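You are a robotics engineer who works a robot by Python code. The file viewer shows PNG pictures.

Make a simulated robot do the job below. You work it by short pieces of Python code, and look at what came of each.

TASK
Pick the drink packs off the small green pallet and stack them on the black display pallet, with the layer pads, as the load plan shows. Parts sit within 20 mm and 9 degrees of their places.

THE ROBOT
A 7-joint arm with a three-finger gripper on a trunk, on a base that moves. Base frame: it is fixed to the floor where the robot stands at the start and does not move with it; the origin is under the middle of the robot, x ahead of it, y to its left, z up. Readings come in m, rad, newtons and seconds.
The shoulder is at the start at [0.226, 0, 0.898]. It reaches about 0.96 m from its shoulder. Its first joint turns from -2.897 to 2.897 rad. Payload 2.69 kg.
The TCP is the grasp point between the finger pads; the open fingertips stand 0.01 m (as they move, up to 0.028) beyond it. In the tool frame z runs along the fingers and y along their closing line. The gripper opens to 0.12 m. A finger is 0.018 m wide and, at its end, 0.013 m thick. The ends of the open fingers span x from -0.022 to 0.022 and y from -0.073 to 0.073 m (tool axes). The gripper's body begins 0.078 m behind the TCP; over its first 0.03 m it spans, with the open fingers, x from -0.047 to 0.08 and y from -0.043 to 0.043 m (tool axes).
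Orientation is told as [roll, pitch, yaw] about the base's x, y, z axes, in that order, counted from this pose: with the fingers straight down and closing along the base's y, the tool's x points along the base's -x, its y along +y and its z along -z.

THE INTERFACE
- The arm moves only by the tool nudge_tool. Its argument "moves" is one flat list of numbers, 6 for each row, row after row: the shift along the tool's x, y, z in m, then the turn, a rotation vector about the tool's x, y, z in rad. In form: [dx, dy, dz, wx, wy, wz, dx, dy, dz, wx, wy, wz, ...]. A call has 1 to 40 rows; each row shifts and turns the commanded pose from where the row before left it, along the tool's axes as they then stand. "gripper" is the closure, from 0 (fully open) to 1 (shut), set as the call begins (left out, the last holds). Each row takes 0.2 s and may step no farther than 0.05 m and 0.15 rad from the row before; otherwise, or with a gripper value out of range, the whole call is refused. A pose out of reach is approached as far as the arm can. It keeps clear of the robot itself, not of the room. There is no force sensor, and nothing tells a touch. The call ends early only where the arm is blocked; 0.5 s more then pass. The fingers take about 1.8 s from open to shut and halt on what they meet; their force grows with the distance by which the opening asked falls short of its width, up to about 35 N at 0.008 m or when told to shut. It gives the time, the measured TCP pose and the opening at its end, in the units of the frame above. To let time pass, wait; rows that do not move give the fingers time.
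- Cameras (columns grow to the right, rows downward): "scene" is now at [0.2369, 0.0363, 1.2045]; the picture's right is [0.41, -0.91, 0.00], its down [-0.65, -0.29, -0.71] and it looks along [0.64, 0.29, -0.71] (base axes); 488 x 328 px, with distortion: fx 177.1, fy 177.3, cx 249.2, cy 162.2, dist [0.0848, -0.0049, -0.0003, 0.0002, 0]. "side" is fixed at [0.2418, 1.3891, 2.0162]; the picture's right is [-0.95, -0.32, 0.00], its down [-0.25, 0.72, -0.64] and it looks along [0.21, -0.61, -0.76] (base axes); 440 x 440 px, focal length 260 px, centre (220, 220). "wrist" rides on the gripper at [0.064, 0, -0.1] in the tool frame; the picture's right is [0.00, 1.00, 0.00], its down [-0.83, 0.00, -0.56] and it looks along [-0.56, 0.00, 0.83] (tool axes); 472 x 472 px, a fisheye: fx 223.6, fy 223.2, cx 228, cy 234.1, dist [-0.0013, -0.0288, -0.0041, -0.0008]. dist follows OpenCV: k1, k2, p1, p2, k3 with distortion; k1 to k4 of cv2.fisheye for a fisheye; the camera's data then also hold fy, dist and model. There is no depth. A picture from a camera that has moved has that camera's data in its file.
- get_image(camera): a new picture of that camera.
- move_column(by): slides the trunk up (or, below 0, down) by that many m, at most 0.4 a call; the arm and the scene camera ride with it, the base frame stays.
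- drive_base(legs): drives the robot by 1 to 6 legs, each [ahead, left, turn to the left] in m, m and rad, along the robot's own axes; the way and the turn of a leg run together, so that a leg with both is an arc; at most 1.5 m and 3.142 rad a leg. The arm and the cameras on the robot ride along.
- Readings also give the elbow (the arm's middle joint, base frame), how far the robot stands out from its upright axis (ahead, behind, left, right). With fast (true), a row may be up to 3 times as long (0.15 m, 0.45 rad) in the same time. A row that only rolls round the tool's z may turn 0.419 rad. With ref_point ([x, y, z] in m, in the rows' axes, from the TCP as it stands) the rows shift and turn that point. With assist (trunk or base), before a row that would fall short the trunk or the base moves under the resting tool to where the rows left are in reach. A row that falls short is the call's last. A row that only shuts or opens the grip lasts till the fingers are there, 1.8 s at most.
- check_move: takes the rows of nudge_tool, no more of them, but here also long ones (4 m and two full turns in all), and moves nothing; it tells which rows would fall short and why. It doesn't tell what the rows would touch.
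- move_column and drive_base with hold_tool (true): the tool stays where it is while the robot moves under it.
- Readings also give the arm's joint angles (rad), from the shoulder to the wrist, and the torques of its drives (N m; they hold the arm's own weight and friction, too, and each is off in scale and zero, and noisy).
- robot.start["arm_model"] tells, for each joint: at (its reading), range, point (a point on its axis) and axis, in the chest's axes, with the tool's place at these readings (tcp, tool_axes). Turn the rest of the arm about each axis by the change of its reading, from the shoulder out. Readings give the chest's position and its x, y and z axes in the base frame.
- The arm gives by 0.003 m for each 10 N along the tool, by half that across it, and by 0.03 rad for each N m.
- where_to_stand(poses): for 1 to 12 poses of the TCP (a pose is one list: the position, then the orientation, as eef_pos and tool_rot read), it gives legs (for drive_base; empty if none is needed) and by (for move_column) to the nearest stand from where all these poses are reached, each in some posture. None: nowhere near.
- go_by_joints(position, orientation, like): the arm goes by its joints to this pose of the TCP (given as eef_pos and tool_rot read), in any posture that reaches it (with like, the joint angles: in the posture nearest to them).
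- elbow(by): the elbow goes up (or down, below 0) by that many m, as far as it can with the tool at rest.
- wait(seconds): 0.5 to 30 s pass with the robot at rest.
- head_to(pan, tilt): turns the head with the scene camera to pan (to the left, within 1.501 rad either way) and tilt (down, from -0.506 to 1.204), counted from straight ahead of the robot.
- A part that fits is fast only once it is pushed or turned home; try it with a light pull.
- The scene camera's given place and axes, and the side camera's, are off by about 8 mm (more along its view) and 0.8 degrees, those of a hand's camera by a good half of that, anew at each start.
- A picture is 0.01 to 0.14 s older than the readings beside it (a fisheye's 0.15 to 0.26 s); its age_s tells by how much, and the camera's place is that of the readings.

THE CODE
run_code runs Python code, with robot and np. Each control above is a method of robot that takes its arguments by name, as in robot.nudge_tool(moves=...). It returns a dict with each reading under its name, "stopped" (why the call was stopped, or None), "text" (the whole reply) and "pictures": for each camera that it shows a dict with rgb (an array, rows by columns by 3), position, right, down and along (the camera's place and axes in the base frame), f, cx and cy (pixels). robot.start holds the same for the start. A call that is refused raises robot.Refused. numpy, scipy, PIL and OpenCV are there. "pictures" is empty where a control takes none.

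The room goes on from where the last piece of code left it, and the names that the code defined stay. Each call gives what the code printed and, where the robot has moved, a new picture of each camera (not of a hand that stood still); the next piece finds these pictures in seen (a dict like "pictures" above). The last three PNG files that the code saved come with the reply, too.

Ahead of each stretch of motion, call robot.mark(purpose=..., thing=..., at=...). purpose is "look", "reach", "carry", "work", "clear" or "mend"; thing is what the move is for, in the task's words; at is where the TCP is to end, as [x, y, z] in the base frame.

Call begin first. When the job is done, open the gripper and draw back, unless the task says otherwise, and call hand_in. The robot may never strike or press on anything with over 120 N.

Request:
begin()

```text
The code runs in /workdir/runs/start0.
t: 0.0
eef_pos: [0.5583, -0.1357, 1.0247]
tool_rot: [0.001, -0.001, -0.001]
finger_gap: 0.1201
joint angles: [-0.688, 2.063, 0.922, 1.775, 0.888, 2.011, 1.728]
joint torques: [0.22, 11.77, -7.89, -4.74, -0.01, 0.08, -0.1]
elbow: [0.4832, 0.1761, 1.0849]
trunk travel left (down, up): [-0.475, 0.138]
robot x, y, heading: [-0.0023, -0.0015, -0.003]
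stands out: [0.605, 0.306, 0.306, 0.306]
chest position: [0.1258, 0.0007, 0.8986]
chest axes: [[1.0, 0.0, 0.0], [0.0, 1.0, 0.0], [0.0, 0.0, 1.0]]
head pan, tilt: [0.421, 0.787]
at 0 s; pictures: scene, wrist, side
```

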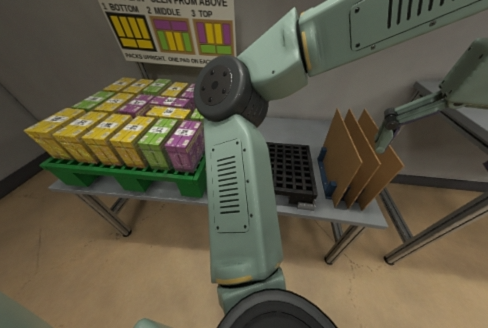

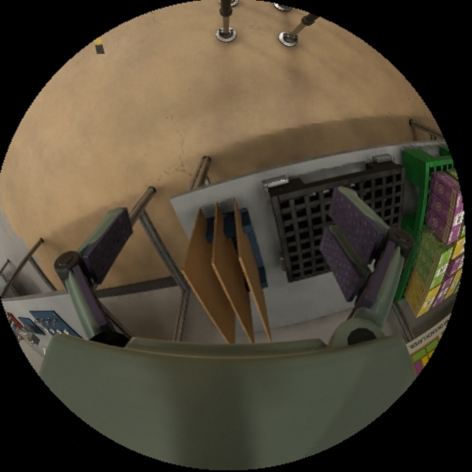

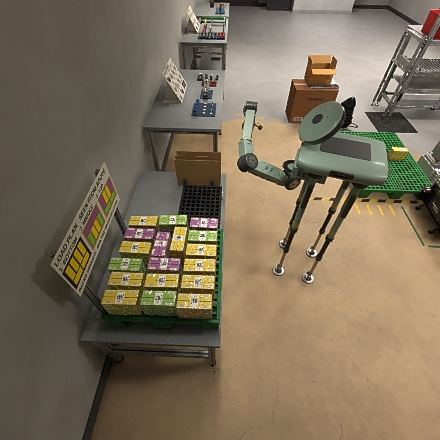

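```python
from PIL import Image
import cv2
print(robot.start.keys())
print(robot.start['arm_model'])
P=robot.start['pictures']
for k,v in P.items():
    print(k,{a:(b if a!='rgb' else b.shape) for a,b in v.items()})
def up(rgb,box=None,s=3,name='a.png'):
    im=Image.fromarray(rgb)
    if box: im=im.crop(box)
    im=im.resize((int(im.width*s),int(im.height*s)),Image.BICUBIC); im.save(name)
up(P['scene']['rgb'],None,3,'a.png')
up(P['side']['rgb'],(30,130,260,380),5,'b.png')
up(P['wrist']['rgb'],None,2.5,'c.png')
```

```text
dict_keys(['stopped', 'text', 't', 'eef_pos', 'tool_rot', 'finger_gap', 'joint angles', 'joint torques', 'elbow', 'trunk travel left (down, up)', 'robot x, y, heading', 'stands out', 'chest position', 'chest axes', 'head pan, tilt', 'pictures', 'arm_model'])
{'at': [-0.68696, 2.06333, 0.92241, 1.77413, 0.88855, 2.00992, 1.72823], 'range': [[-2.86234, 2.86234], [-1.15192, 2.16421], [-2.56563, 2.56563], [0.03491, 2.56563], [-2.86234, 2.86234], [-2.00713, 2.00713], [-3.00197, 3.00197]], 'point': [[0.1, 0.0, 0.1], [0.1, 0.0, 0.0], [0.1736, 0.0604, 0.0511], [0.3553, 0.1731, 0.189], [0.3971, 0.0837, 0.2582], [0.4317, -0.1351, 0.3624], [0.4317, -0.1351, 0.2924]], 'axis': [[0.0, 0.0, -1.0], [0.6342, -0.7731, 0.0], [0.6812, 0.5589, 0.4728], [0.6744, -0.2279, -0.7023], [0.1413, -0.8938, 0.4257], [0.9877, 0.1561, 0.0], [0.0001, -0.0005, -1.0]], 'slides': [False, False, False, False, False, False, False], 'tcp': [0.4318, -0.1352, 0.127], 'tool_axes': [[-1.0, 0.0007, -0.0001], [0.0007, 1.0, -0.0005], [0.0001, -0.0005, -1.0]]}
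scene {'position': array([0.2369, 0.0363, 1.2045]), 'right': array([ 0.4086, -0.9127,  0.    ]), 'down': array([-0.6464, -0.2894, -0.706 ]), 'along': array([ 0.6444,  0.2884, -0.7082]), 'f': 177.1, 'cx': 249.2, 'cy': 162.2, 'fy': 177.3, 'dist': array([ 0.0848, -0.0049, -0.0003,  0.0002,  0.    ]), 'model': 'radial', 'age_s': 0.021, 'rgb': (328, 488, 3)}
wrist {'position': array([ 0.4932, -0.1361,  1.1231]), 'right': array([-4.2e-03,  1.0e+00, -6.0e-04]), 'down': array([0.8317, 0.0039, 0.5553]), 'along': array([ 0.5553,  0.0018, -0.8317]), 'f': 223.6, 'cx': 228.0, 'cy': 234.1, 'fy': 223.2, 'dist': array([-0.0013, -0.0288, -0.0041, -0.0008]), 'model': 'fisheye', 'age_s': 0.196, 'rgb': (472, 472, 3)}
side {'position': array([0.2418, 1.3891, 2.0162]), 'right': array([-0.9461, -0.324 ,  0.    ]), 'down': array([-0.2478,  0.7234, -0.6444]), 'along': array([ 0.2088, -0.6096, -0.7647]), 'f': 260.3, 'cx': 220.0, 'cy': 220.0, 'age_s': 0.095, 'rgb': (440, 440, 3)}
at 0 s; pictures: a.png, b.png, c.png
```

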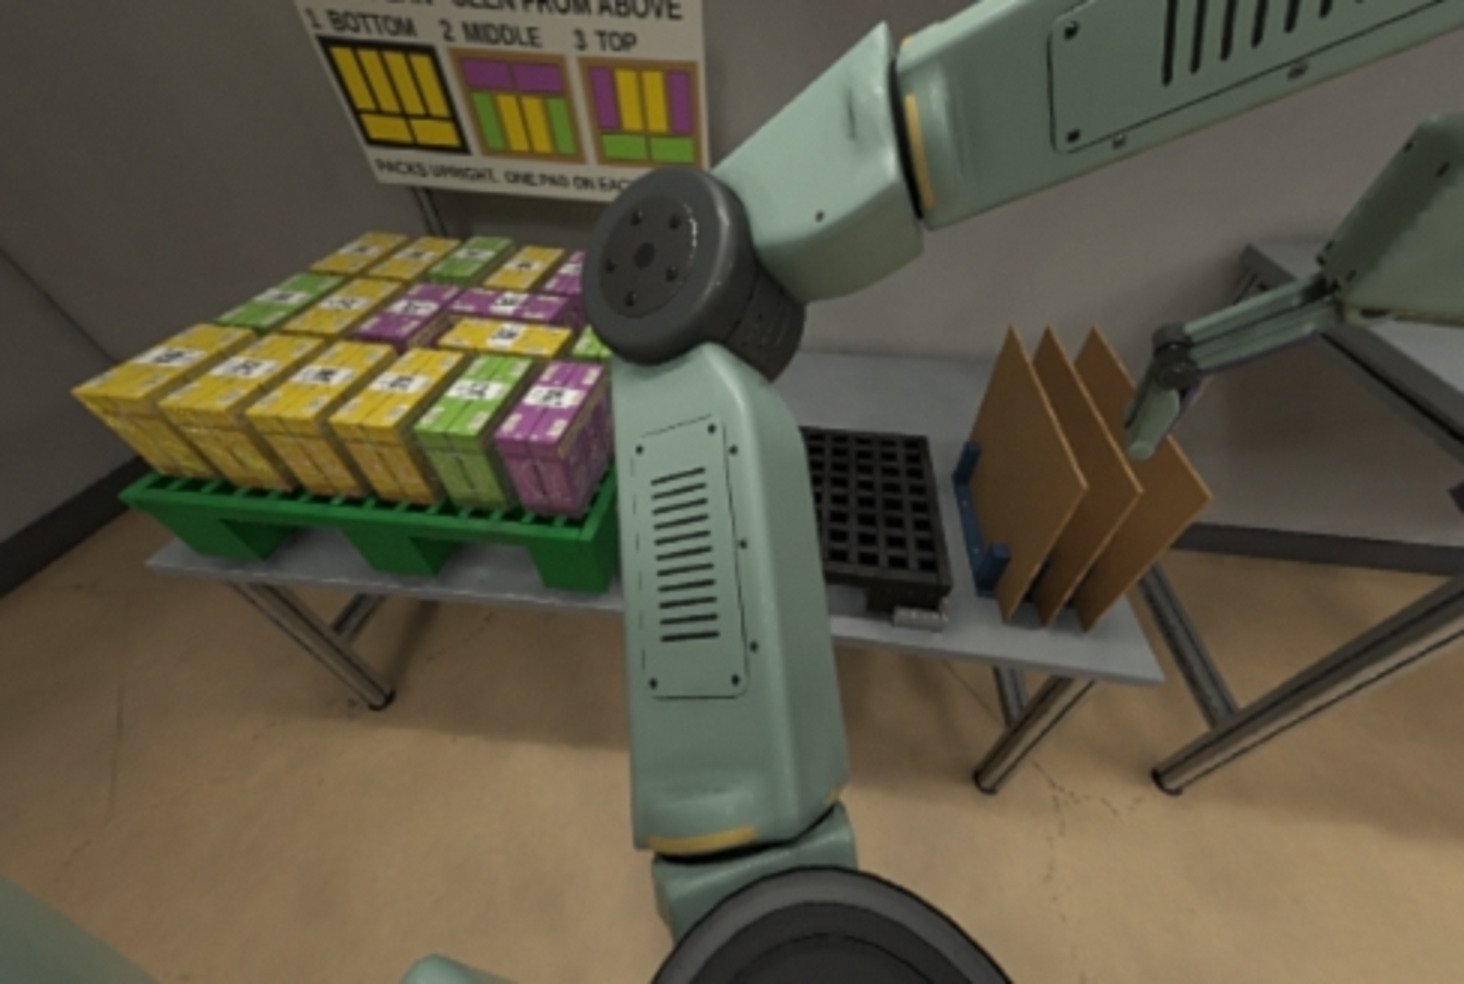

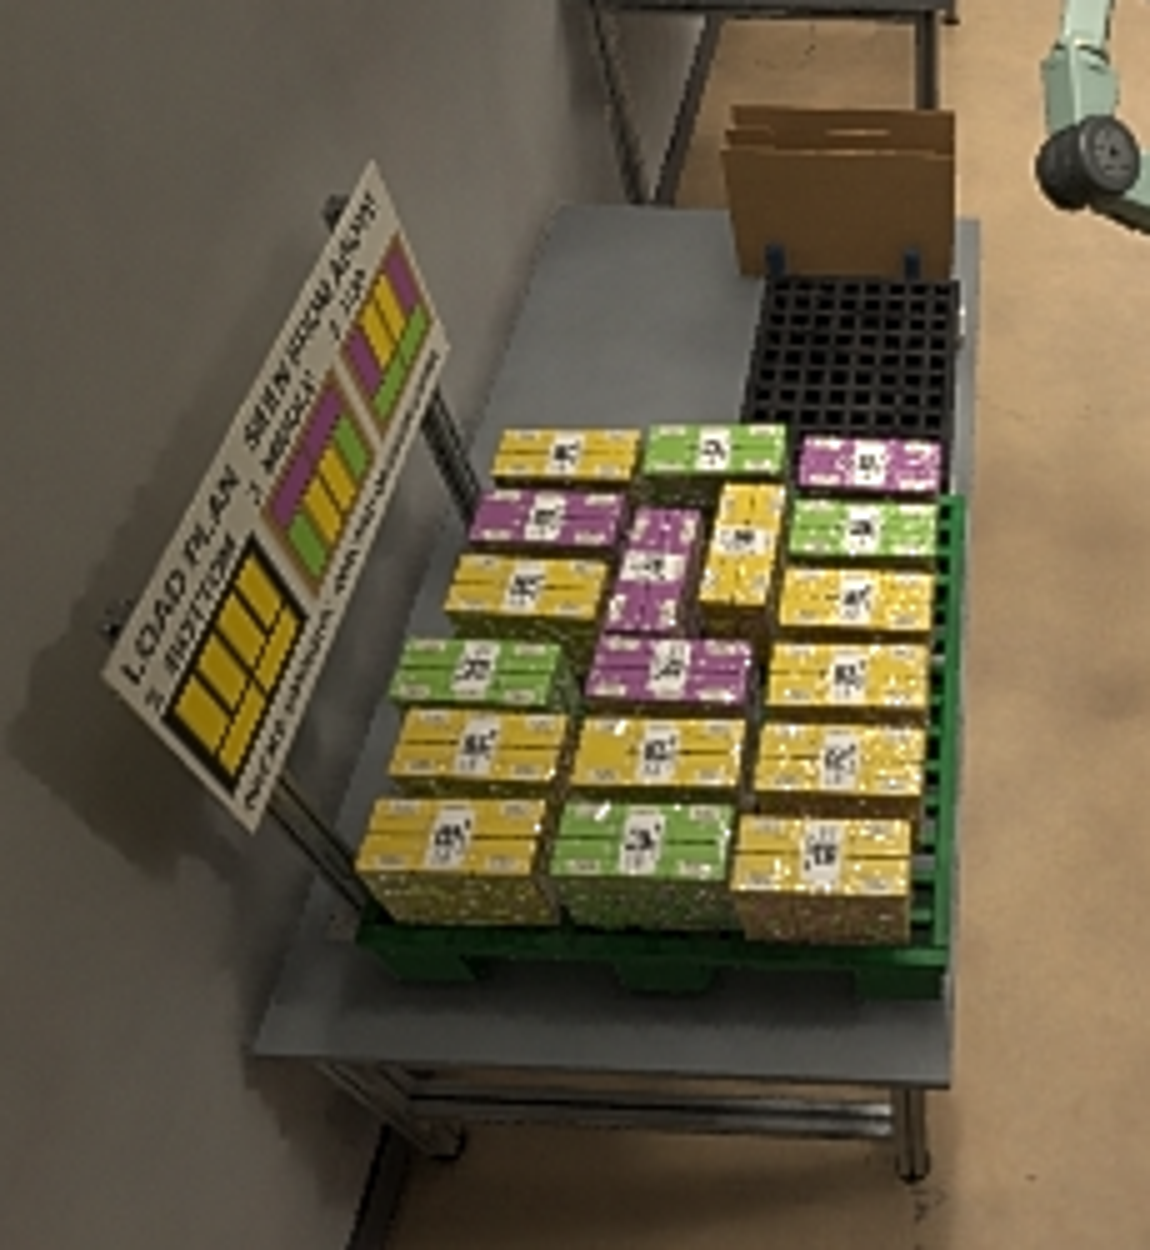

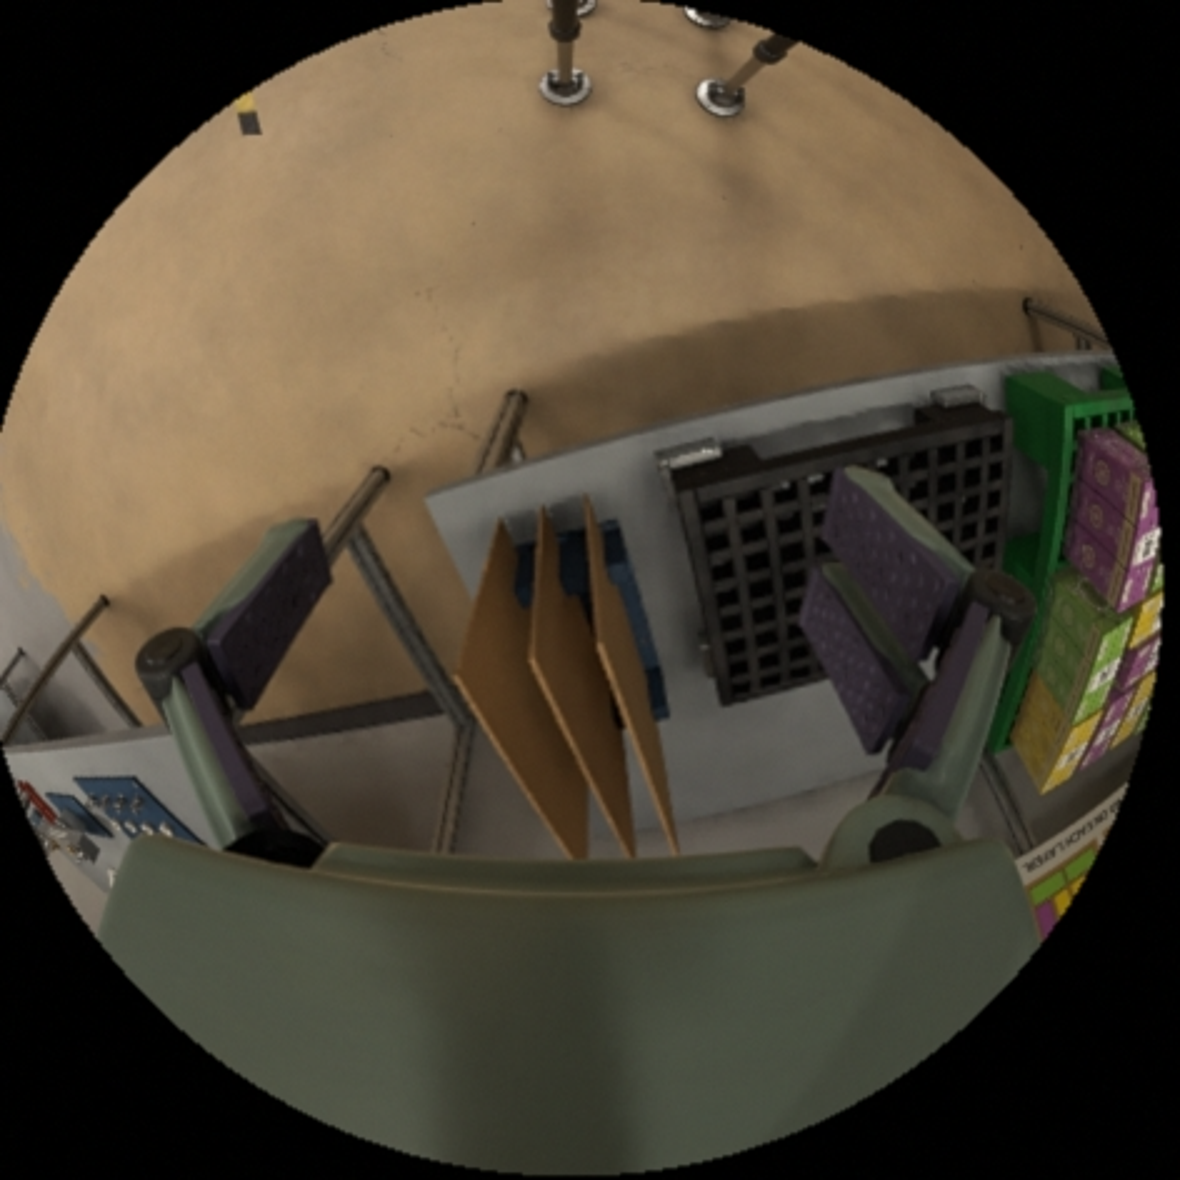

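```python
from scipy.spatial.transform import Rotation as Rot
from scipy.optimize import least_squares
from PIL import ImageDraw
import pickle
def camR(c): return np.array([c['right'],c['down'],c['along']],float)
def proj(c,X):
    X=np.atleast_2d(np.array(X,float)); Y=(X-c['position'])@camR(c).T
    fx=c['f']; fy=c.get('fy',fx); m=c.get('model')
    if m=='fisheye':
        r=np.hypot(Y[:,0],Y[:,1]); th=np.arctan2(r,Y[:,2]); k=c['dist']
        td=th*(1+k[0]*th**2+k[1]*th**4+k[2]*th**6+k[3]*th**8)
        x=Y[:,0]/np.maximum(r,1e-12)*td; y=Y[:,1]/np.maximum(r,1e-12)*td
    else:
        x=Y[:,0]/Y[:,2]; y=Y[:,1]/Y[:,2]
        if m=='radial':
            k1,k2,p1,p2,k3=c['dist']; r2=x*x+y*y; g=1+k1*r2+k2*r2**2+k3*r2**3
            x,y=x*g+2*p1*x*y+p2*(r2+2*x*x), y*g+p1*(r2+2*y*y)+2*p2*x*y
    return np.c_[fx*x+c['cx'],fy*y+c['cy']]
def ray(c,uv):
    uv=np.atleast_2d(np.array(uv,float)); fx=c['f']; fy=c.get('fy',fx); m=c.get('model')
    x=(uv[:,0]-c['cx'])/fx; y=(uv[:,1]-c['cy'])/fy
    if m=='fisheye':
        td=np.hypot(x,y); th=td.copy(); k=c['dist']
        for i in range(20):
            f=th*(1+k[0]*th**2+k[1]*th**4+k[2]*th**6+k[3]*th**8)-td
            d=1+3*k[0]*th**2+5*k[1]*th**4+7*k[2]*th**6+9*k[3]*th**8
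            th=th-f/d
        s=np.sin(th)/np.maximum(td,1e-12); D=np.c_[x*s,y*s,np.cos(th)]
    else:
        if m=='radial':
            k1,k2,p1,p2,k3=c['dist']; x0,y0=x.copy(),y.copy()
            for i in range(50):
                r2=x*x+y*y; g=1+k1*r2+k2*r2**2+k3*r2**3
                x,y=(x0-2*p1*x*y-p2*(r2+2*x*x))/g,(y0-p1*(r2+2*y*y)-2*p2*x*y)/g
        D=np.c_[x,y,np.ones_like(x)]; D/=np.linalg.norm(D,axis=1)[:,None]
    return D@camR(c)
def onz(c,uv,z):
    d=ray(c,uv); t=(z-c['position'][2])/d[:,2]; return c['position']+d*t[:,None]
def tri(*obs):
    A=np.zeros((3,3)); b=np.zeros(3); L=[]
    for c,uv in obs:
        d=ray(c,uv)[0]; M=np.eye(3)-np.outer(d,d); A+=M; b+=M@c['position']; L.append((M,c['position']))
    X=np.linalg.solve(A,b); return X,[round(float(np.linalg.norm(M@(X-p))),4) for M,p in L]
def shot(cam,n=6):
    L=[robot.get_image(camera=cam)['pictures'][cam] for i in range(n)]
    c=dict(L[-1]); c['rgb']=np.mean([l['rgb'].astype(float) for l in L],0).round().astype(np.uint8); return c
def zoom(c,box,s,name,gain=1.0,pts=None,lines=None,grid=10):
    rgb=c['rgb'] if isinstance(c,dict) else c
    a=(255*(rgb/255.)**(1/gain)).astype(np.uint8)
    im=Image.fromarray(a).crop(box); im=im.resize((int(im.width*s),int(im.height*s)),Image.BICUBIC)
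    d=ImageDraw.Draw(im)
    T=lambda u,v:((u+.5-box[0])*s,(v+.5-box[1])*s)
    if grid:
        for u in range(-(-box[0]//grid)*grid,box[2],grid):
            x=T(u,0)[0]; d.line([x,0,x,8],fill='cyan'); d.text((x+2,8),str(u),fill='cyan')
        for v in range(-(-box[1]//grid)*grid,box[3],grid):
            y=T(0,v)[1]; d.line([0,y,8,y],fill='cyan'); d.text((10,y-5),str(v),fill='cyan')
    if pts is not None:
        for u,v in pts:
            x,y=T(u,v); d.ellipse([x-2,y-2,x+2,y+2],outline='red',fill='red')
    if lines is not None:
        for l in lines: d.line([T(*p) for p in l],fill='red',width=1)
    im.save(name)
S0=shot('scene');D0=shot('side');W0=shot('wrist')
zoom(S0,(10,60,220,210),7,'a.png',1.2)
zoom(S0,(250,90,420,240),8,'b.png',1.4)
zoom(D0,(90,140,240,360),6,'c.png',1.2)
```

```text
at 0 s; pictures: a.png, b.png, c.png
```

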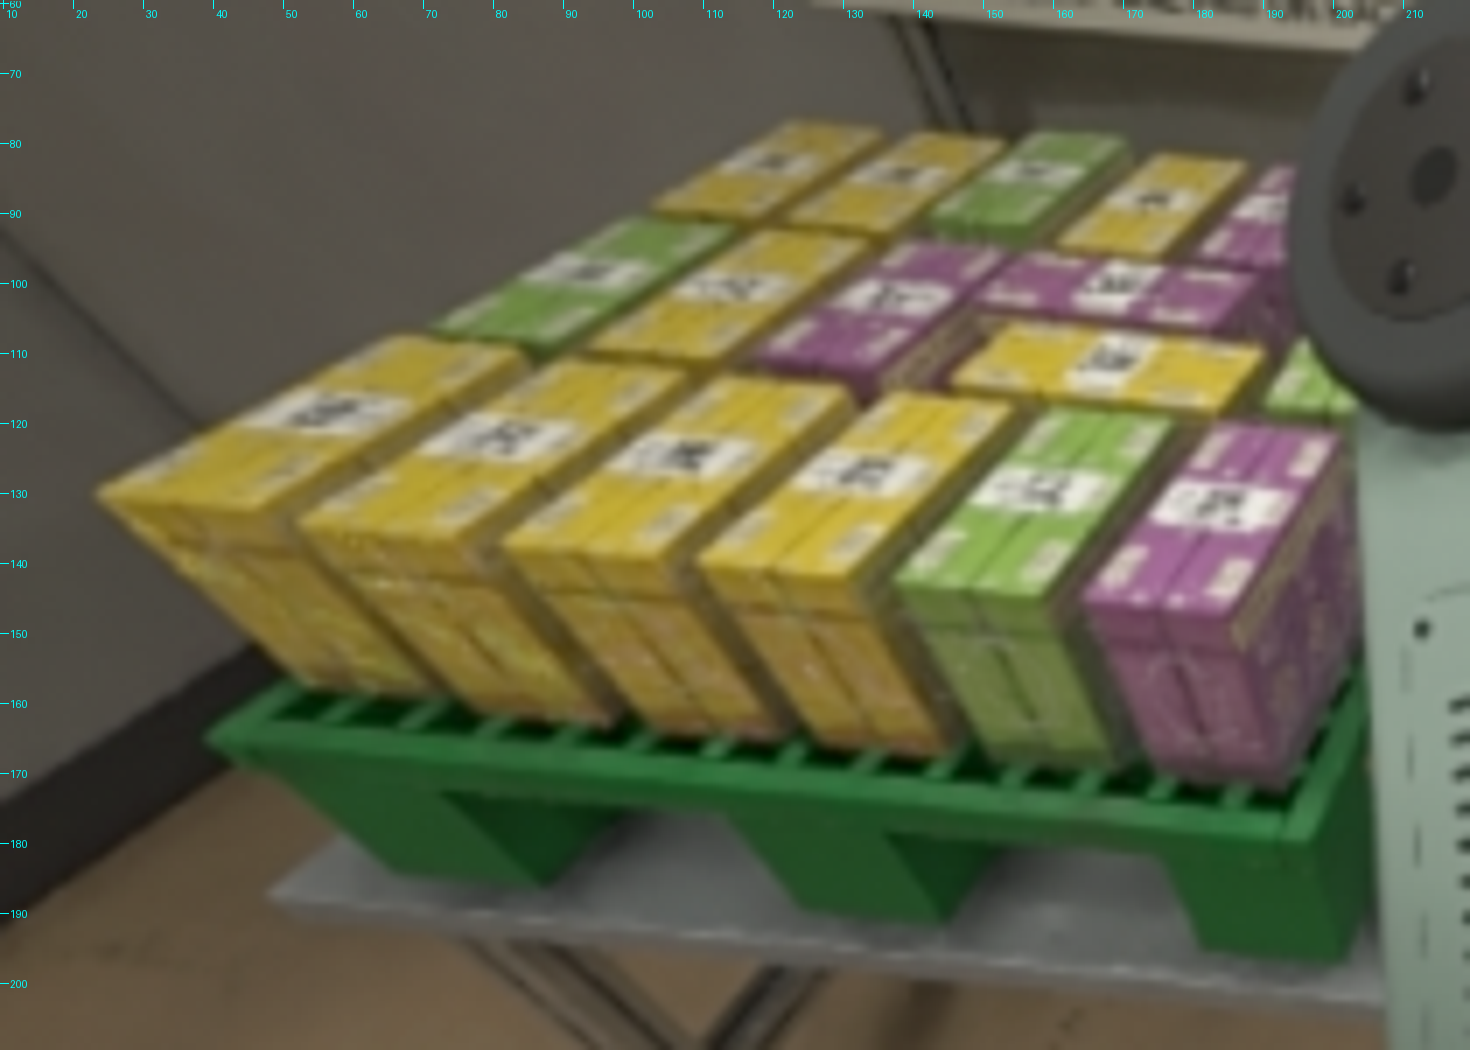

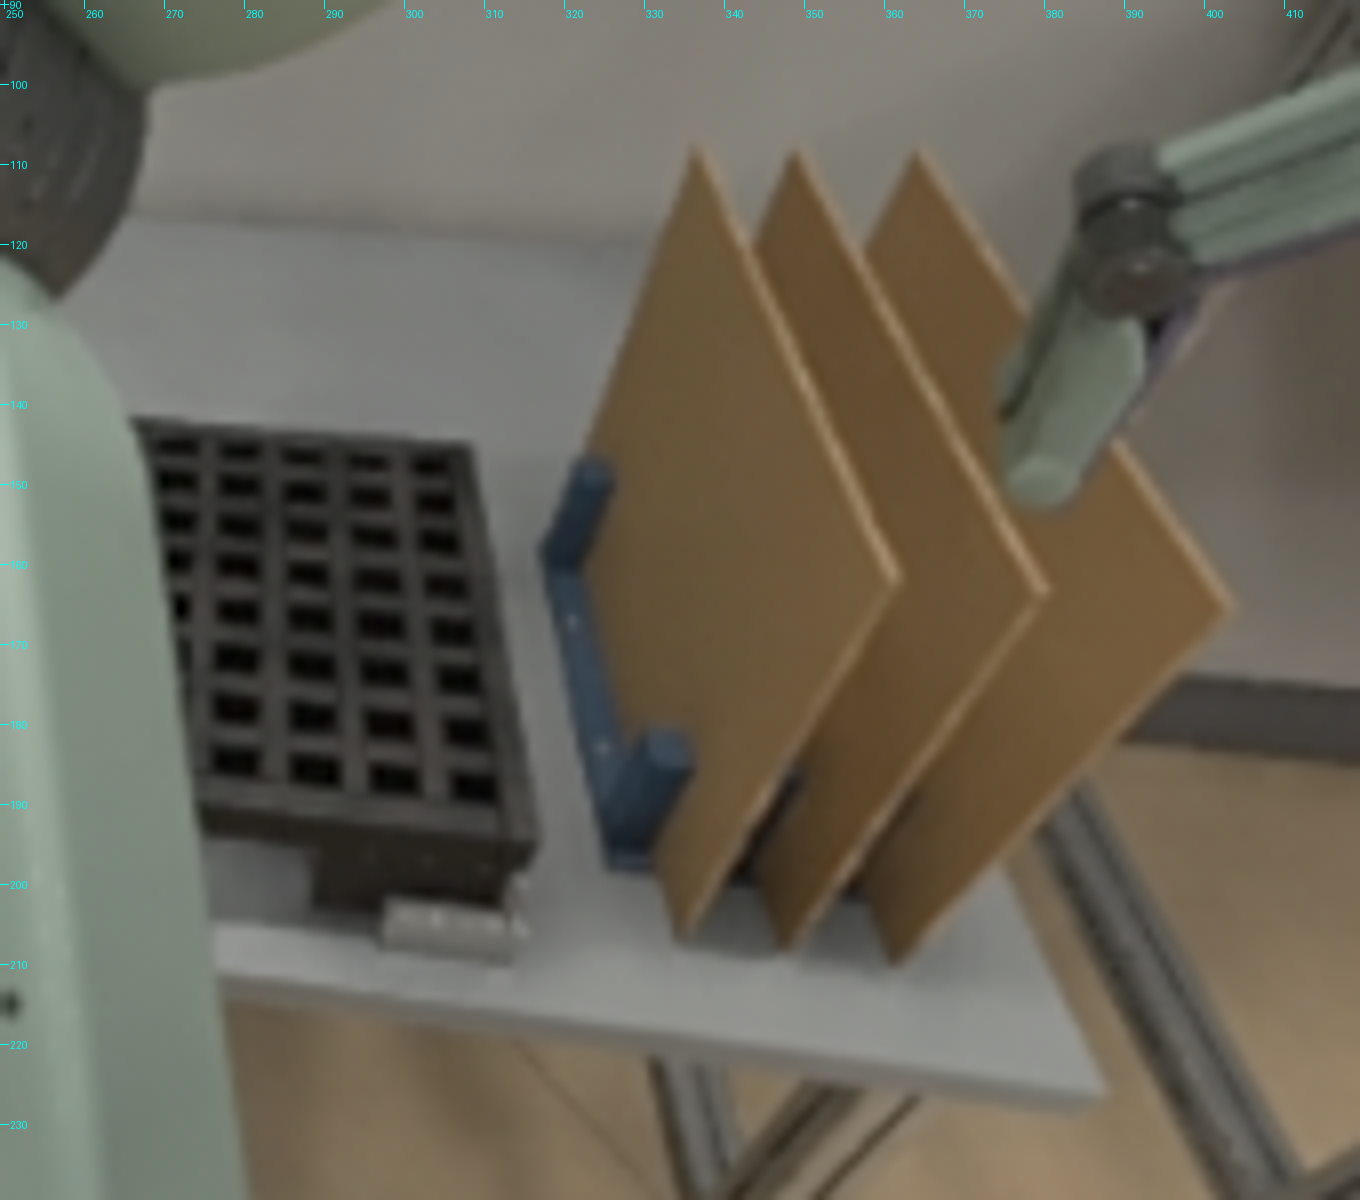

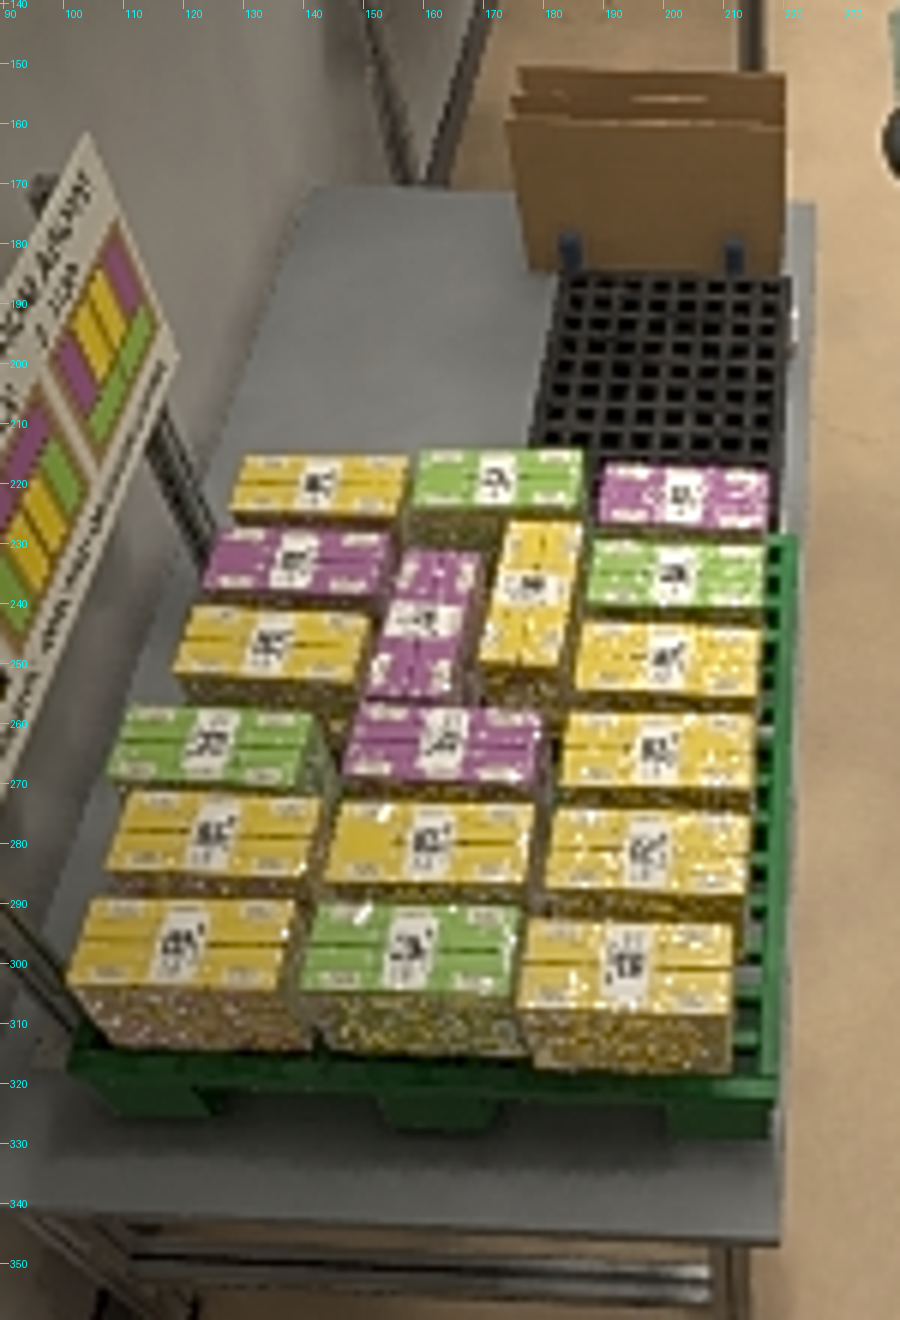

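```python
np.set_printoptions(precision=4,suppress=True,linewidth=160)
A=lambda x,y:(x/7+9.5,y/7+59.5); B=lambda x,y:(x/8+249.5,y/8+89.5); C=lambda x,y:(x/6+89.5,y/6+139.5); Wp=lambda x,y:(x/2.5-.5,y/2.5-.5)
for n,a,c in [('y nl',A(95,492),C(730,1012)),('y nr',A(272,508),C(731,924)),('y fr',A(525,348),C(527,920)),('y fl',A(392,335),C(517,1008)),
 ('p nl',A(1083,600),C(767,528)),('p nr',A(1232,612),C(768,465)),('p fr',A(1342,428),C(604,463)),('p fl',A(1215,421),C(598,527)),
 ('far y fl',A(787,120),C(67,985)),('gp nl',A(203,738),C(778,1083)),('gp nr',A(1312,828),C(795,535)),('table nl',A(268,893),C(780,1238)),
 ('table nr',B(1108,1092),C(815,205)),('pad1 top far',B(697,145),C(506,118)),('pad1 top near',B(900,578),C(785,127)),('pad3 top far',B(918,148),C(518,67)),('pad3 top near',B(1235,607),C(785,73)),
 ('bp nr',B(538,842),C(790,277)),('bp fr',B(472,442),C(560,272)),('pad1 bot near',B(683,943),C(783,275))]:
    print(n,tri((S0,a),(D0,c)))
zoom(W0,(160,130,460,360),5,'a.png',1.3)
zoom(S0,(90,0,250,75),9,'b.png',1.2)
```

```text
y nl (array([0.4279, 0.9574, 0.8133]), [0.006, 0.006])
y nr (array([0.4535, 0.8872, 0.8094]), [0.0054, 0.0054])
y fr (array([0.6092, 0.9401, 0.8104]), [0.0083, 0.0083])
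y fl (array([0.5854, 1.0094, 0.8118]), [0.008, 0.008])
p nl (array([0.5592, 0.4935, 0.8124]), [0.0075, 0.0075])
p nr (array([0.5818, 0.4208, 0.8157]), [0.0101, 0.0101])
p fr (array([0.7425, 0.4707, 0.813 ]), [0.009, 0.009])
p fl (array([0.719 , 0.5444, 0.8091]), [0.0068, 0.0068])
far y fl (array([0.9282, 1.1101, 0.8118]), [0.0101, 0.0101])
gp nl (array([0.3843, 0.9564, 0.6882]), [0.0104, 0.0104])
gp nr (array([0.5622, 0.3959, 0.6833]), [0.0073, 0.0073])
table nl (array([0.3568, 1.0347, 0.543 ]), [0.0093, 0.0093])
table nr (array([ 0.7753, -0.3251,  0.513 ]), [0.0075, 0.0075])
pad1 top far (array([ 1.0903, -0.0204,  0.8043]), [0.0097, 0.0097])
pad1 top near (array([ 0.7555, -0.1238,  0.8033]), [0.006, 0.006])
pad3 top far (array([ 1.1251, -0.1273,  0.8036]), [0.0076, 0.0076])
pad3 top near (array([ 0.7942, -0.236 ,  0.7985]), [0.0068, 0.0068])
bp nr (array([ 0.7164, -0.0414,  0.6305]), [0.0099, 0.0099])
bp fr (array([1.0061, 0.0458, 0.63  ]), [0.008, 0.008])
pad1 bot near (array([ 0.7555, -0.1298,  0.5445]), [0.0114, 0.0114])
at 0 s; pictures: a.png, b.png
```

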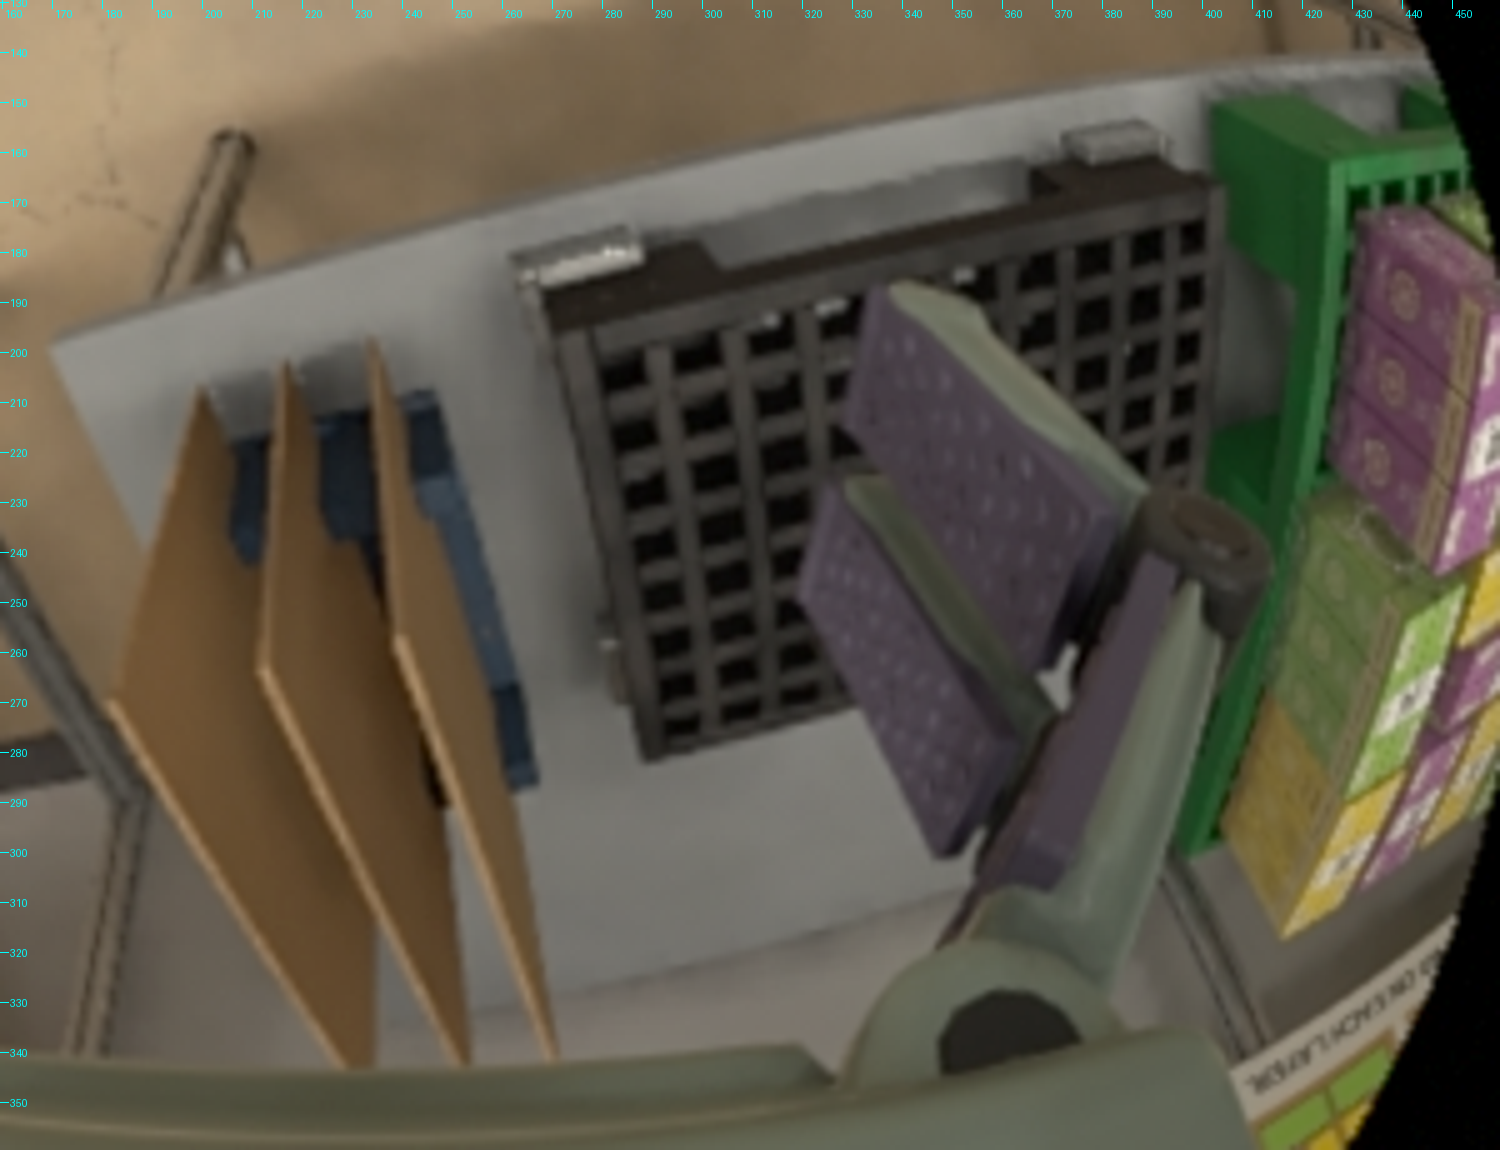

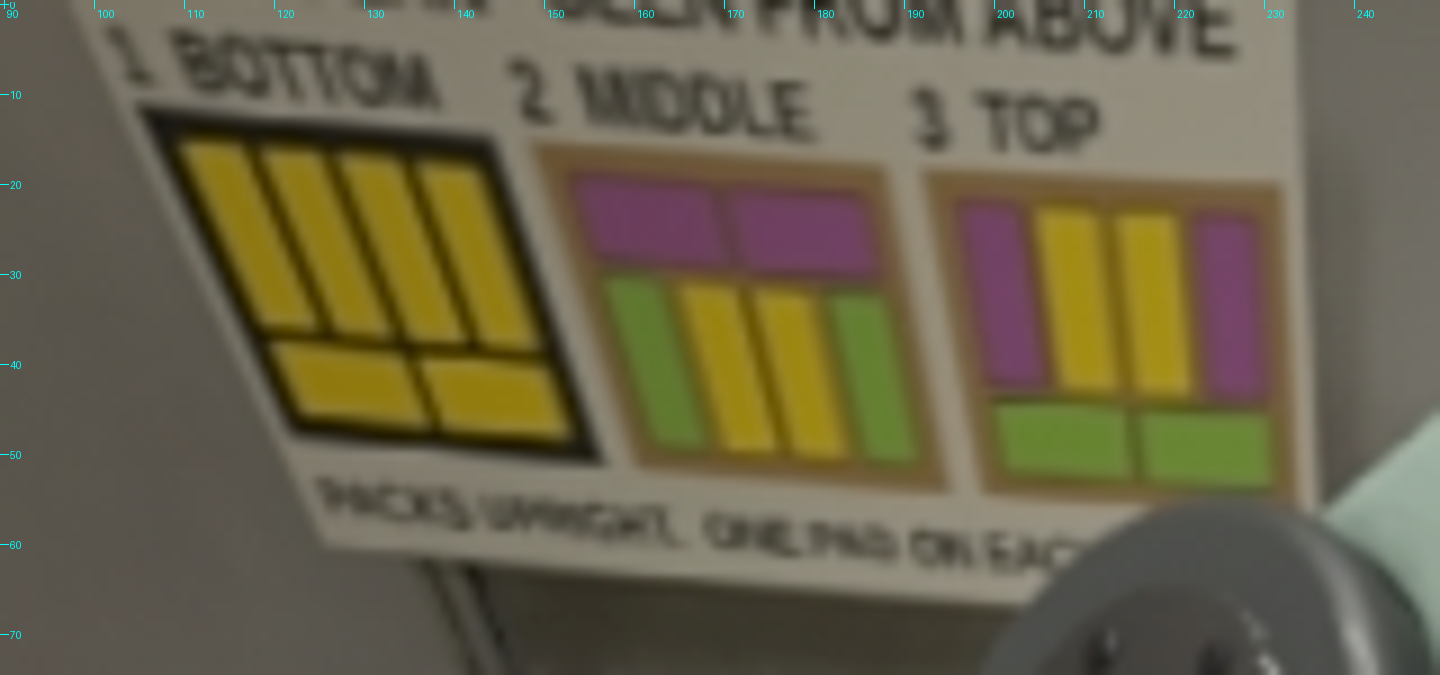

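```python
Wz=lambda x,y:(x/5+159.5,y/5+129.5)
for n,o in [('bp nr',[(S0,B(538,842)),(D0,C(790,277)),(W0,Wz(553,330))]),('bp fr',[(S0,B(472,442)),(D0,C(560,272)),(W0,Wz(645,763))]),
  ('table nr',[(S0,B(1108,1092)),(D0,C(815,205)),(W0,Wz(48,345))]),('pad1 tn',[(S0,B(900,578)),(D0,C(785,127)),(W0,Wz(400,638))]),
  ('pad3 tn',[(S0,B(1235,607)),(D0,C(785,73)),(W0,Wz(112,703))]),('pad1 bn',[(S0,B(683,943)),(W0,Wz(372,337))]),('gp nr',[(S0,A(1312,828)),(D0,C(795,535)),(W0,Wz(1332,163))])]:
    print(n,tri(*o), tri(o[0],o[-1]))
print(onz(W0,[Wz(553,330),Wz(645,763),Wz(1222,185)],0.63))
def ortho(c,z,org,yaw,xr,yr,res=0.001):
    # top view: up = +x_t, left = +y_t
    xs=np.arange(xr[1],xr[0],-res); ys=np.arange(yr[1],yr[0],-res)
    Y,X=np.meshgrid(ys,xs); cs,sn=np.cos(yaw),np.sin(yaw)
    Pw=np.c_[org[0]+cs*X.ravel()-sn*Y.ravel(),org[1]+sn*X.ravel()+cs*Y.ravel(),np.full(X.size,z)]
    uv=proj(c,Pw).astype(np.float32)
    return cv2.remap(c['rgb'],uv[:,0].reshape(X.shape),uv[:,1].reshape(X.shape),cv2.INTER_CUBIC)
a=ortho(D0,0.812,(0.562,0.396),0.305,(-0.05,0.65),(-0.05,0.65)); b=ortho(S0,0.812,(0.562,0.396),0.305,(-0.05,0.65),(-0.05,0.65))
Image.fromarray(np.hstack([a,b])).save('a.png')
# plan plane
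Pz=lambda x,y:(x/9+89.5,y/9-.5)
Sd=lambda x,y:(x/5+29.5,y/5+129.5)
pts=[tri((S0,Pz(322,545)),(D0,Sd(252,832))),tri((S0,Pz(135,103)),(D0,Sd(160,720))),tri((S0,Pz(1285,183)),(D0,Sd(400,232))),tri((S0,Pz(292,435)),(D0,Sd(232,797)))]
for p in pts: print(p)
```

```text
bp nr (array([ 0.7113, -0.0371,  0.6352]), [0.0083, 0.0124, 0.0049]) (array([ 0.7073, -0.0355,  0.63  ]), [0.0026, 0.0026])
bp fr (array([0.9999, 0.0525, 0.6377]), [0.0103, 0.0089, 0.0063]) (array([0.9856, 0.0517, 0.6442]), [0.0069, 0.0069])
table nr (array([ 0.7702, -0.3174,  0.5194]), [0.0067, 0.0096, 0.0044]) (array([ 0.7709, -0.319 ,  0.5091]), [0.0029, 0.0029])
pad1 tn (array([ 0.7522, -0.118 ,  0.8083]), [0.0074, 0.0064, 0.004]) (array([ 0.7524, -0.1171,  0.8039]), [0.005, 0.005])
pad3 tn (array([ 0.7914, -0.2299,  0.8029]), [0.0078, 0.0072, 0.004]) (array([ 0.8024, -0.2333,  0.7887]), [0.0047, 0.0047])
pad1 bn (array([ 0.7529, -0.1225,  0.536 ]), [0.0053, 0.0053]) (array([ 0.7529, -0.1225,  0.536 ]), [0.0053, 0.0053])
gp nr (array([0.5548, 0.3972, 0.6895]), [0.0056, 0.0129, 0.0106]) (array([0.5422, 0.3819, 0.7043]), [0.001, 0.001])
[[ 0.7092 -0.0334  0.63  ]
 [ 1.0094  0.0624  0.63  ]
 [ 0.588   0.3654  0.63  ]]
(array([1.0028, 1.1256, 0.8732]), [0.0121, 0.0121])
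(array([1.0061, 1.1158, 1.0683]), [0.0093, 0.0093])
(array([1.1772, 0.5375, 1.0675]), [0.0074, 0.0074])
(array([1.0069, 1.116 , 0.9278]), [0.0096, 0.0096])
at 0 s; pictures: a.png
```

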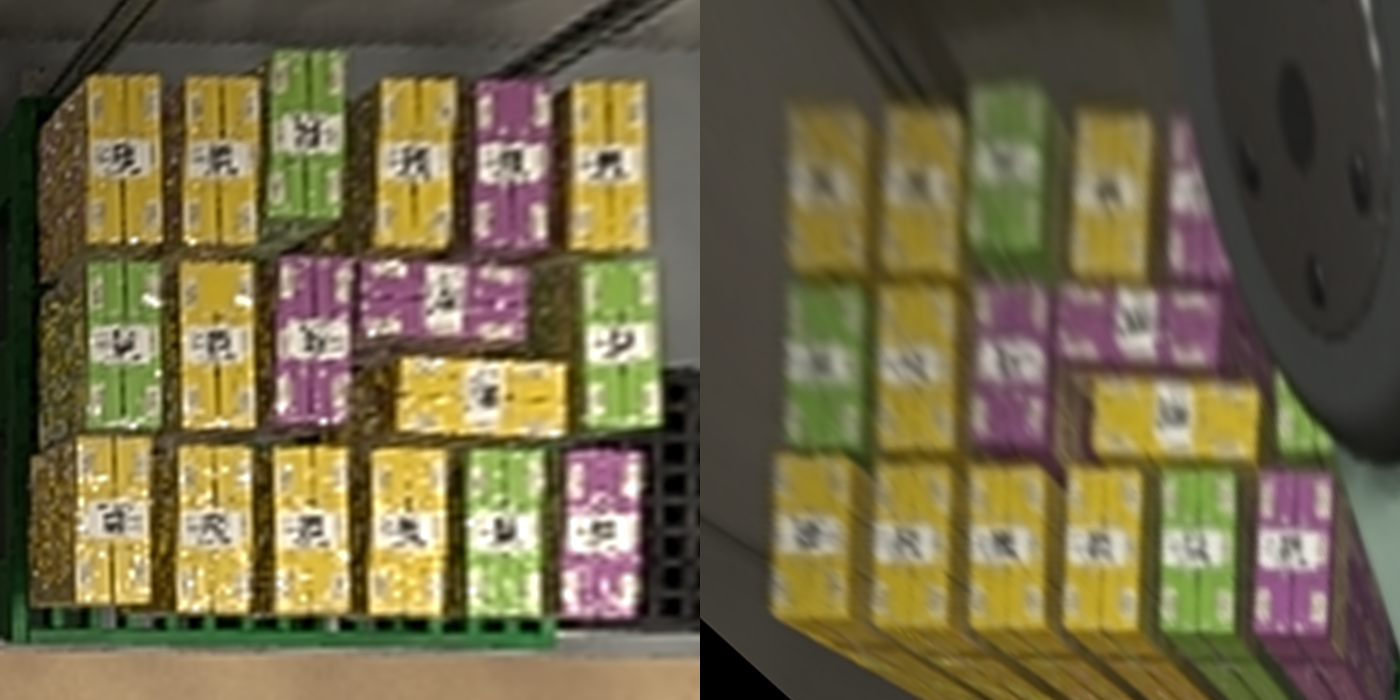

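```python
yaw=0.300
ex=np.array([np.cos(yaw),np.sin(yaw),0]); ey=np.array([-np.sin(yaw),np.cos(yaw),0]); ez=np.array([0,0,1.])
p0=np.array([1.0061,1.1158,1.0683])
def planeview(c,p0,u,v,ur,vr,res):
    us=np.arange(ur[0],ur[1],res); vs=np.arange(vr[0],vr[1],res); U,V=np.meshgrid(us,vs)
    Pw=p0+U.reshape(-1,1)*u+V.reshape(-1,1)*v; uv=proj(c,Pw).astype(np.float32)
    return cv2.remap(c['rgb'],uv[:,0].reshape(U.shape),uv[:,1].reshape(U.shape),cv2.INTER_CUBIC)
a=planeview(S0,p0,-ey,-ez,(-0.04,0.66),(-0.08,0.22),0.0005); b=planeview(D0,p0,-ey,-ez,(-0.04,0.66),(-0.12,0.22),0.0005)
Image.fromarray(np.clip(np.vstack([a*1.5,b]),0,255).astype(np.uint8)).save('a.png')
AM=robot.start['arm_model']
JP=np.array(AM['point']); JA=np.array(AM['axis']); JA/=np.linalg.norm(JA,axis=1)[:,None]; Q0=np.array(AM['at']); RNG=np.array(AM['range'])
def fk(q):
    R=np.eye(3); t=np.zeros(3); pts=[]
    for i in range(7):
        pts.append(R@JP[i]+t)
        Ri=Rot.from_rotvec(JA[i]*(q[i]-Q0[i])).as_matrix()
        t=R@(JP[i]-Ri@JP[i])+t; R=R@Ri
    return R@np.array(AM['tcp'])+t, R@np.array(AM['tool_axes']).T, np.array(pts)
print(fk(np.zeros(7)))
print(robot.where_to_stand(poses=[[0.86,1.04,0.79,0,0,0.3],[0.95,0.1,0.73,0,0,0.3]])['text'])
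```

```text
(array([ 0.1002,  0.0001, -0.9555]), array([[-1.    , -0.0001,  0.0001],
       [-0.0001,  1.    ,  0.    ],
       [-0.0001,  0.    , -1.    ]]), array([[ 0.1   ,  0.    ,  0.1   ],
       [ 0.1   ,  0.    ,  0.    ],
       [ 0.1   ,  0.    , -0.1081],
       [ 0.1353,  0.    , -0.36  ],
       [ 0.1   ,  0.0001, -0.4753],
       [ 0.1001,  0.0001, -0.7201],
       [ 0.1001,  0.0001, -0.7901]]))
legs: [[0.375, 0.45, 0.0], [0.0, 0.0, 0.262]]
by: 0.1
at 0 s; pictures: scene, wrist, side, a.png
```

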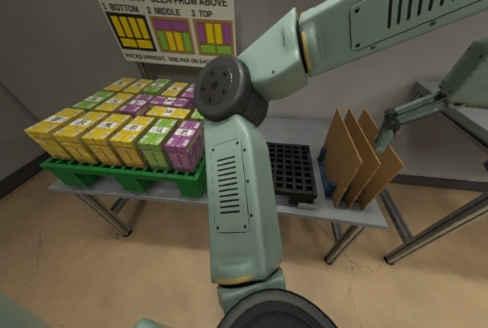

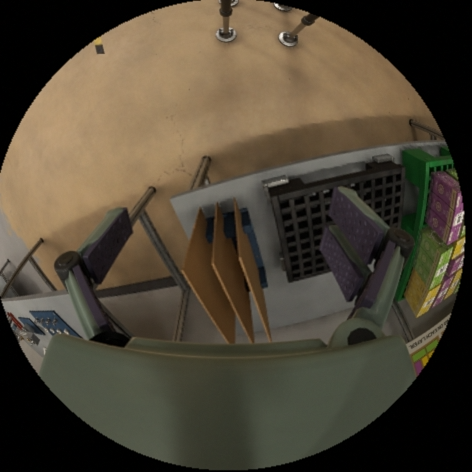

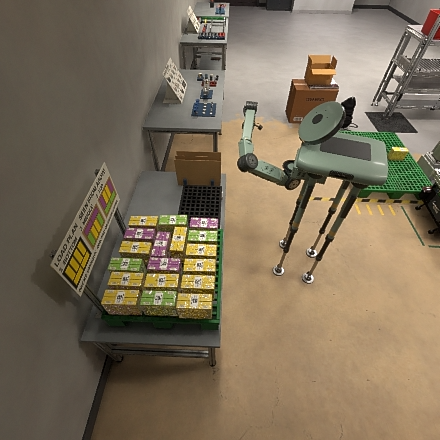

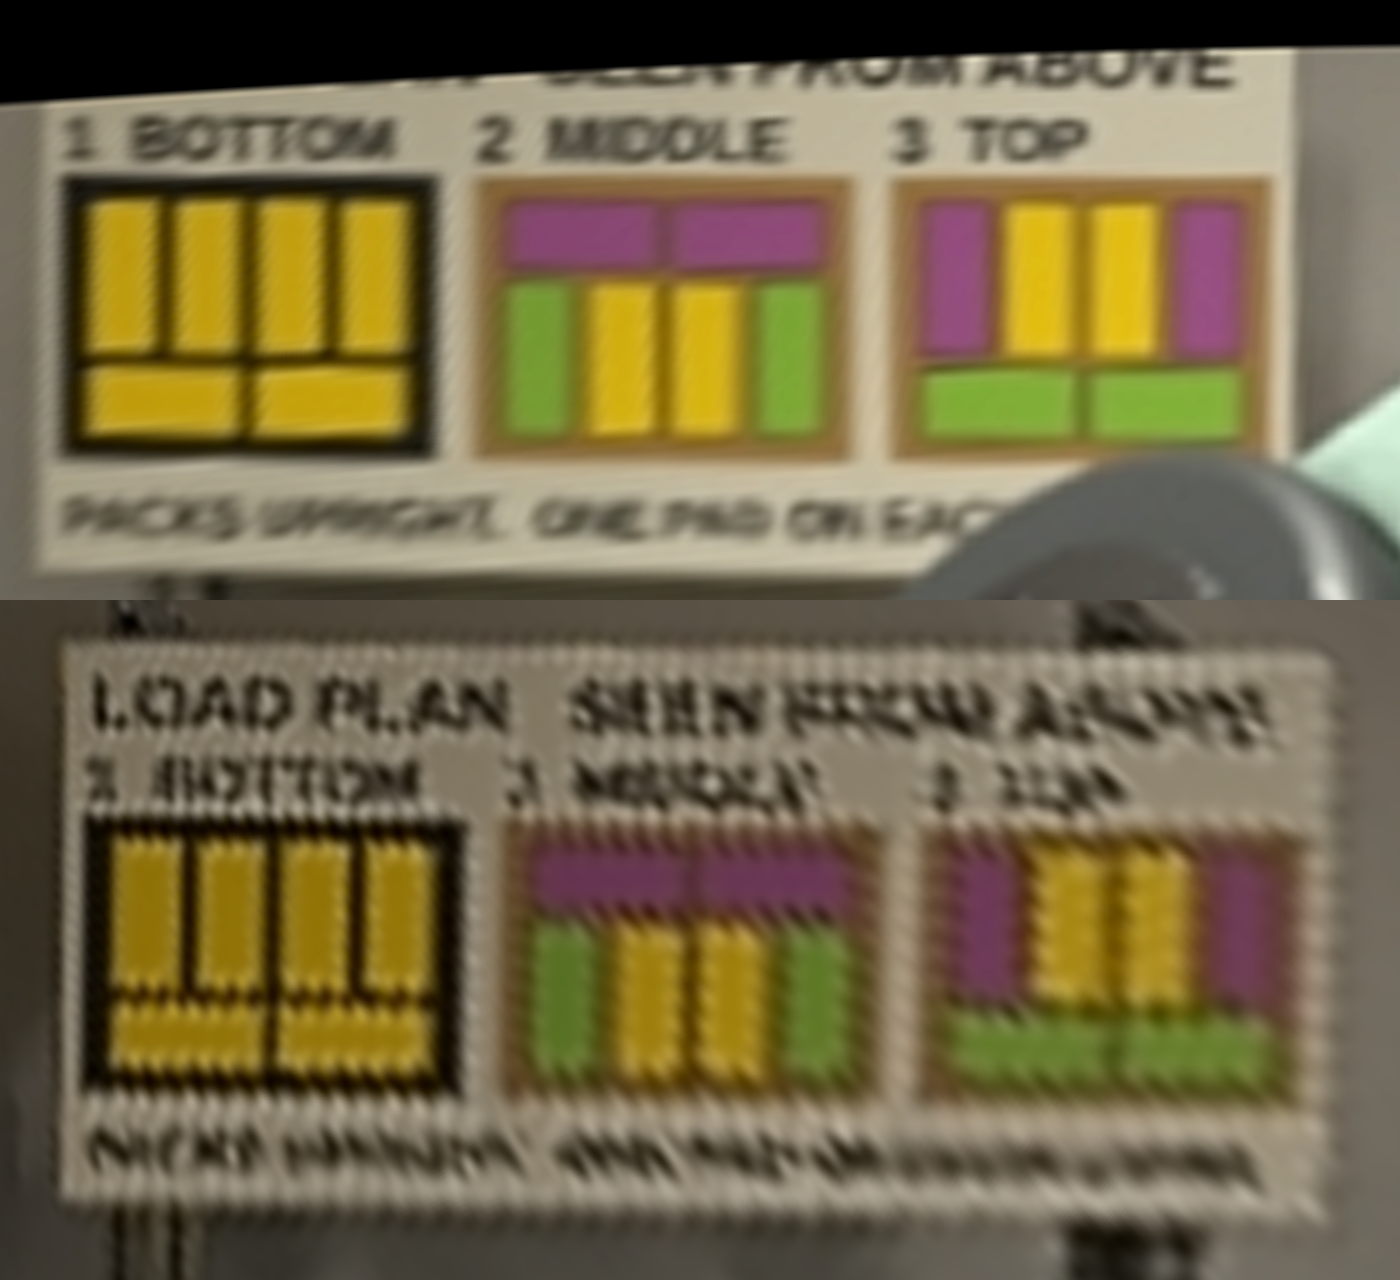

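```python
print(onz(D0,[(279,271),(309,279),(284,244),(312,252)],0.01))
print(onz(W0,[(226,34),(288,39)],0.01))
zoom(D0,(230,90,400,300),6,'a.png',1.2)
zoom(S0,(360,30,488,170),9,'b.png',1.3)
zoom(W0,(40,170,430,360),3.8,'c.png',1.3,grid=20)
```

```text
[[ 0.1198  0.1702  0.01  ]
 [-0.1345  0.1634  0.01  ]
 [ 0.1282 -0.1265  0.01  ]
 [-0.1292 -0.1209  0.01  ]]
[[ 0.1115 -0.1478  0.01  ]
 [ 0.1116  0.1484  0.01  ]]
at 0 s; pictures: a.png, b.png, c.png
```

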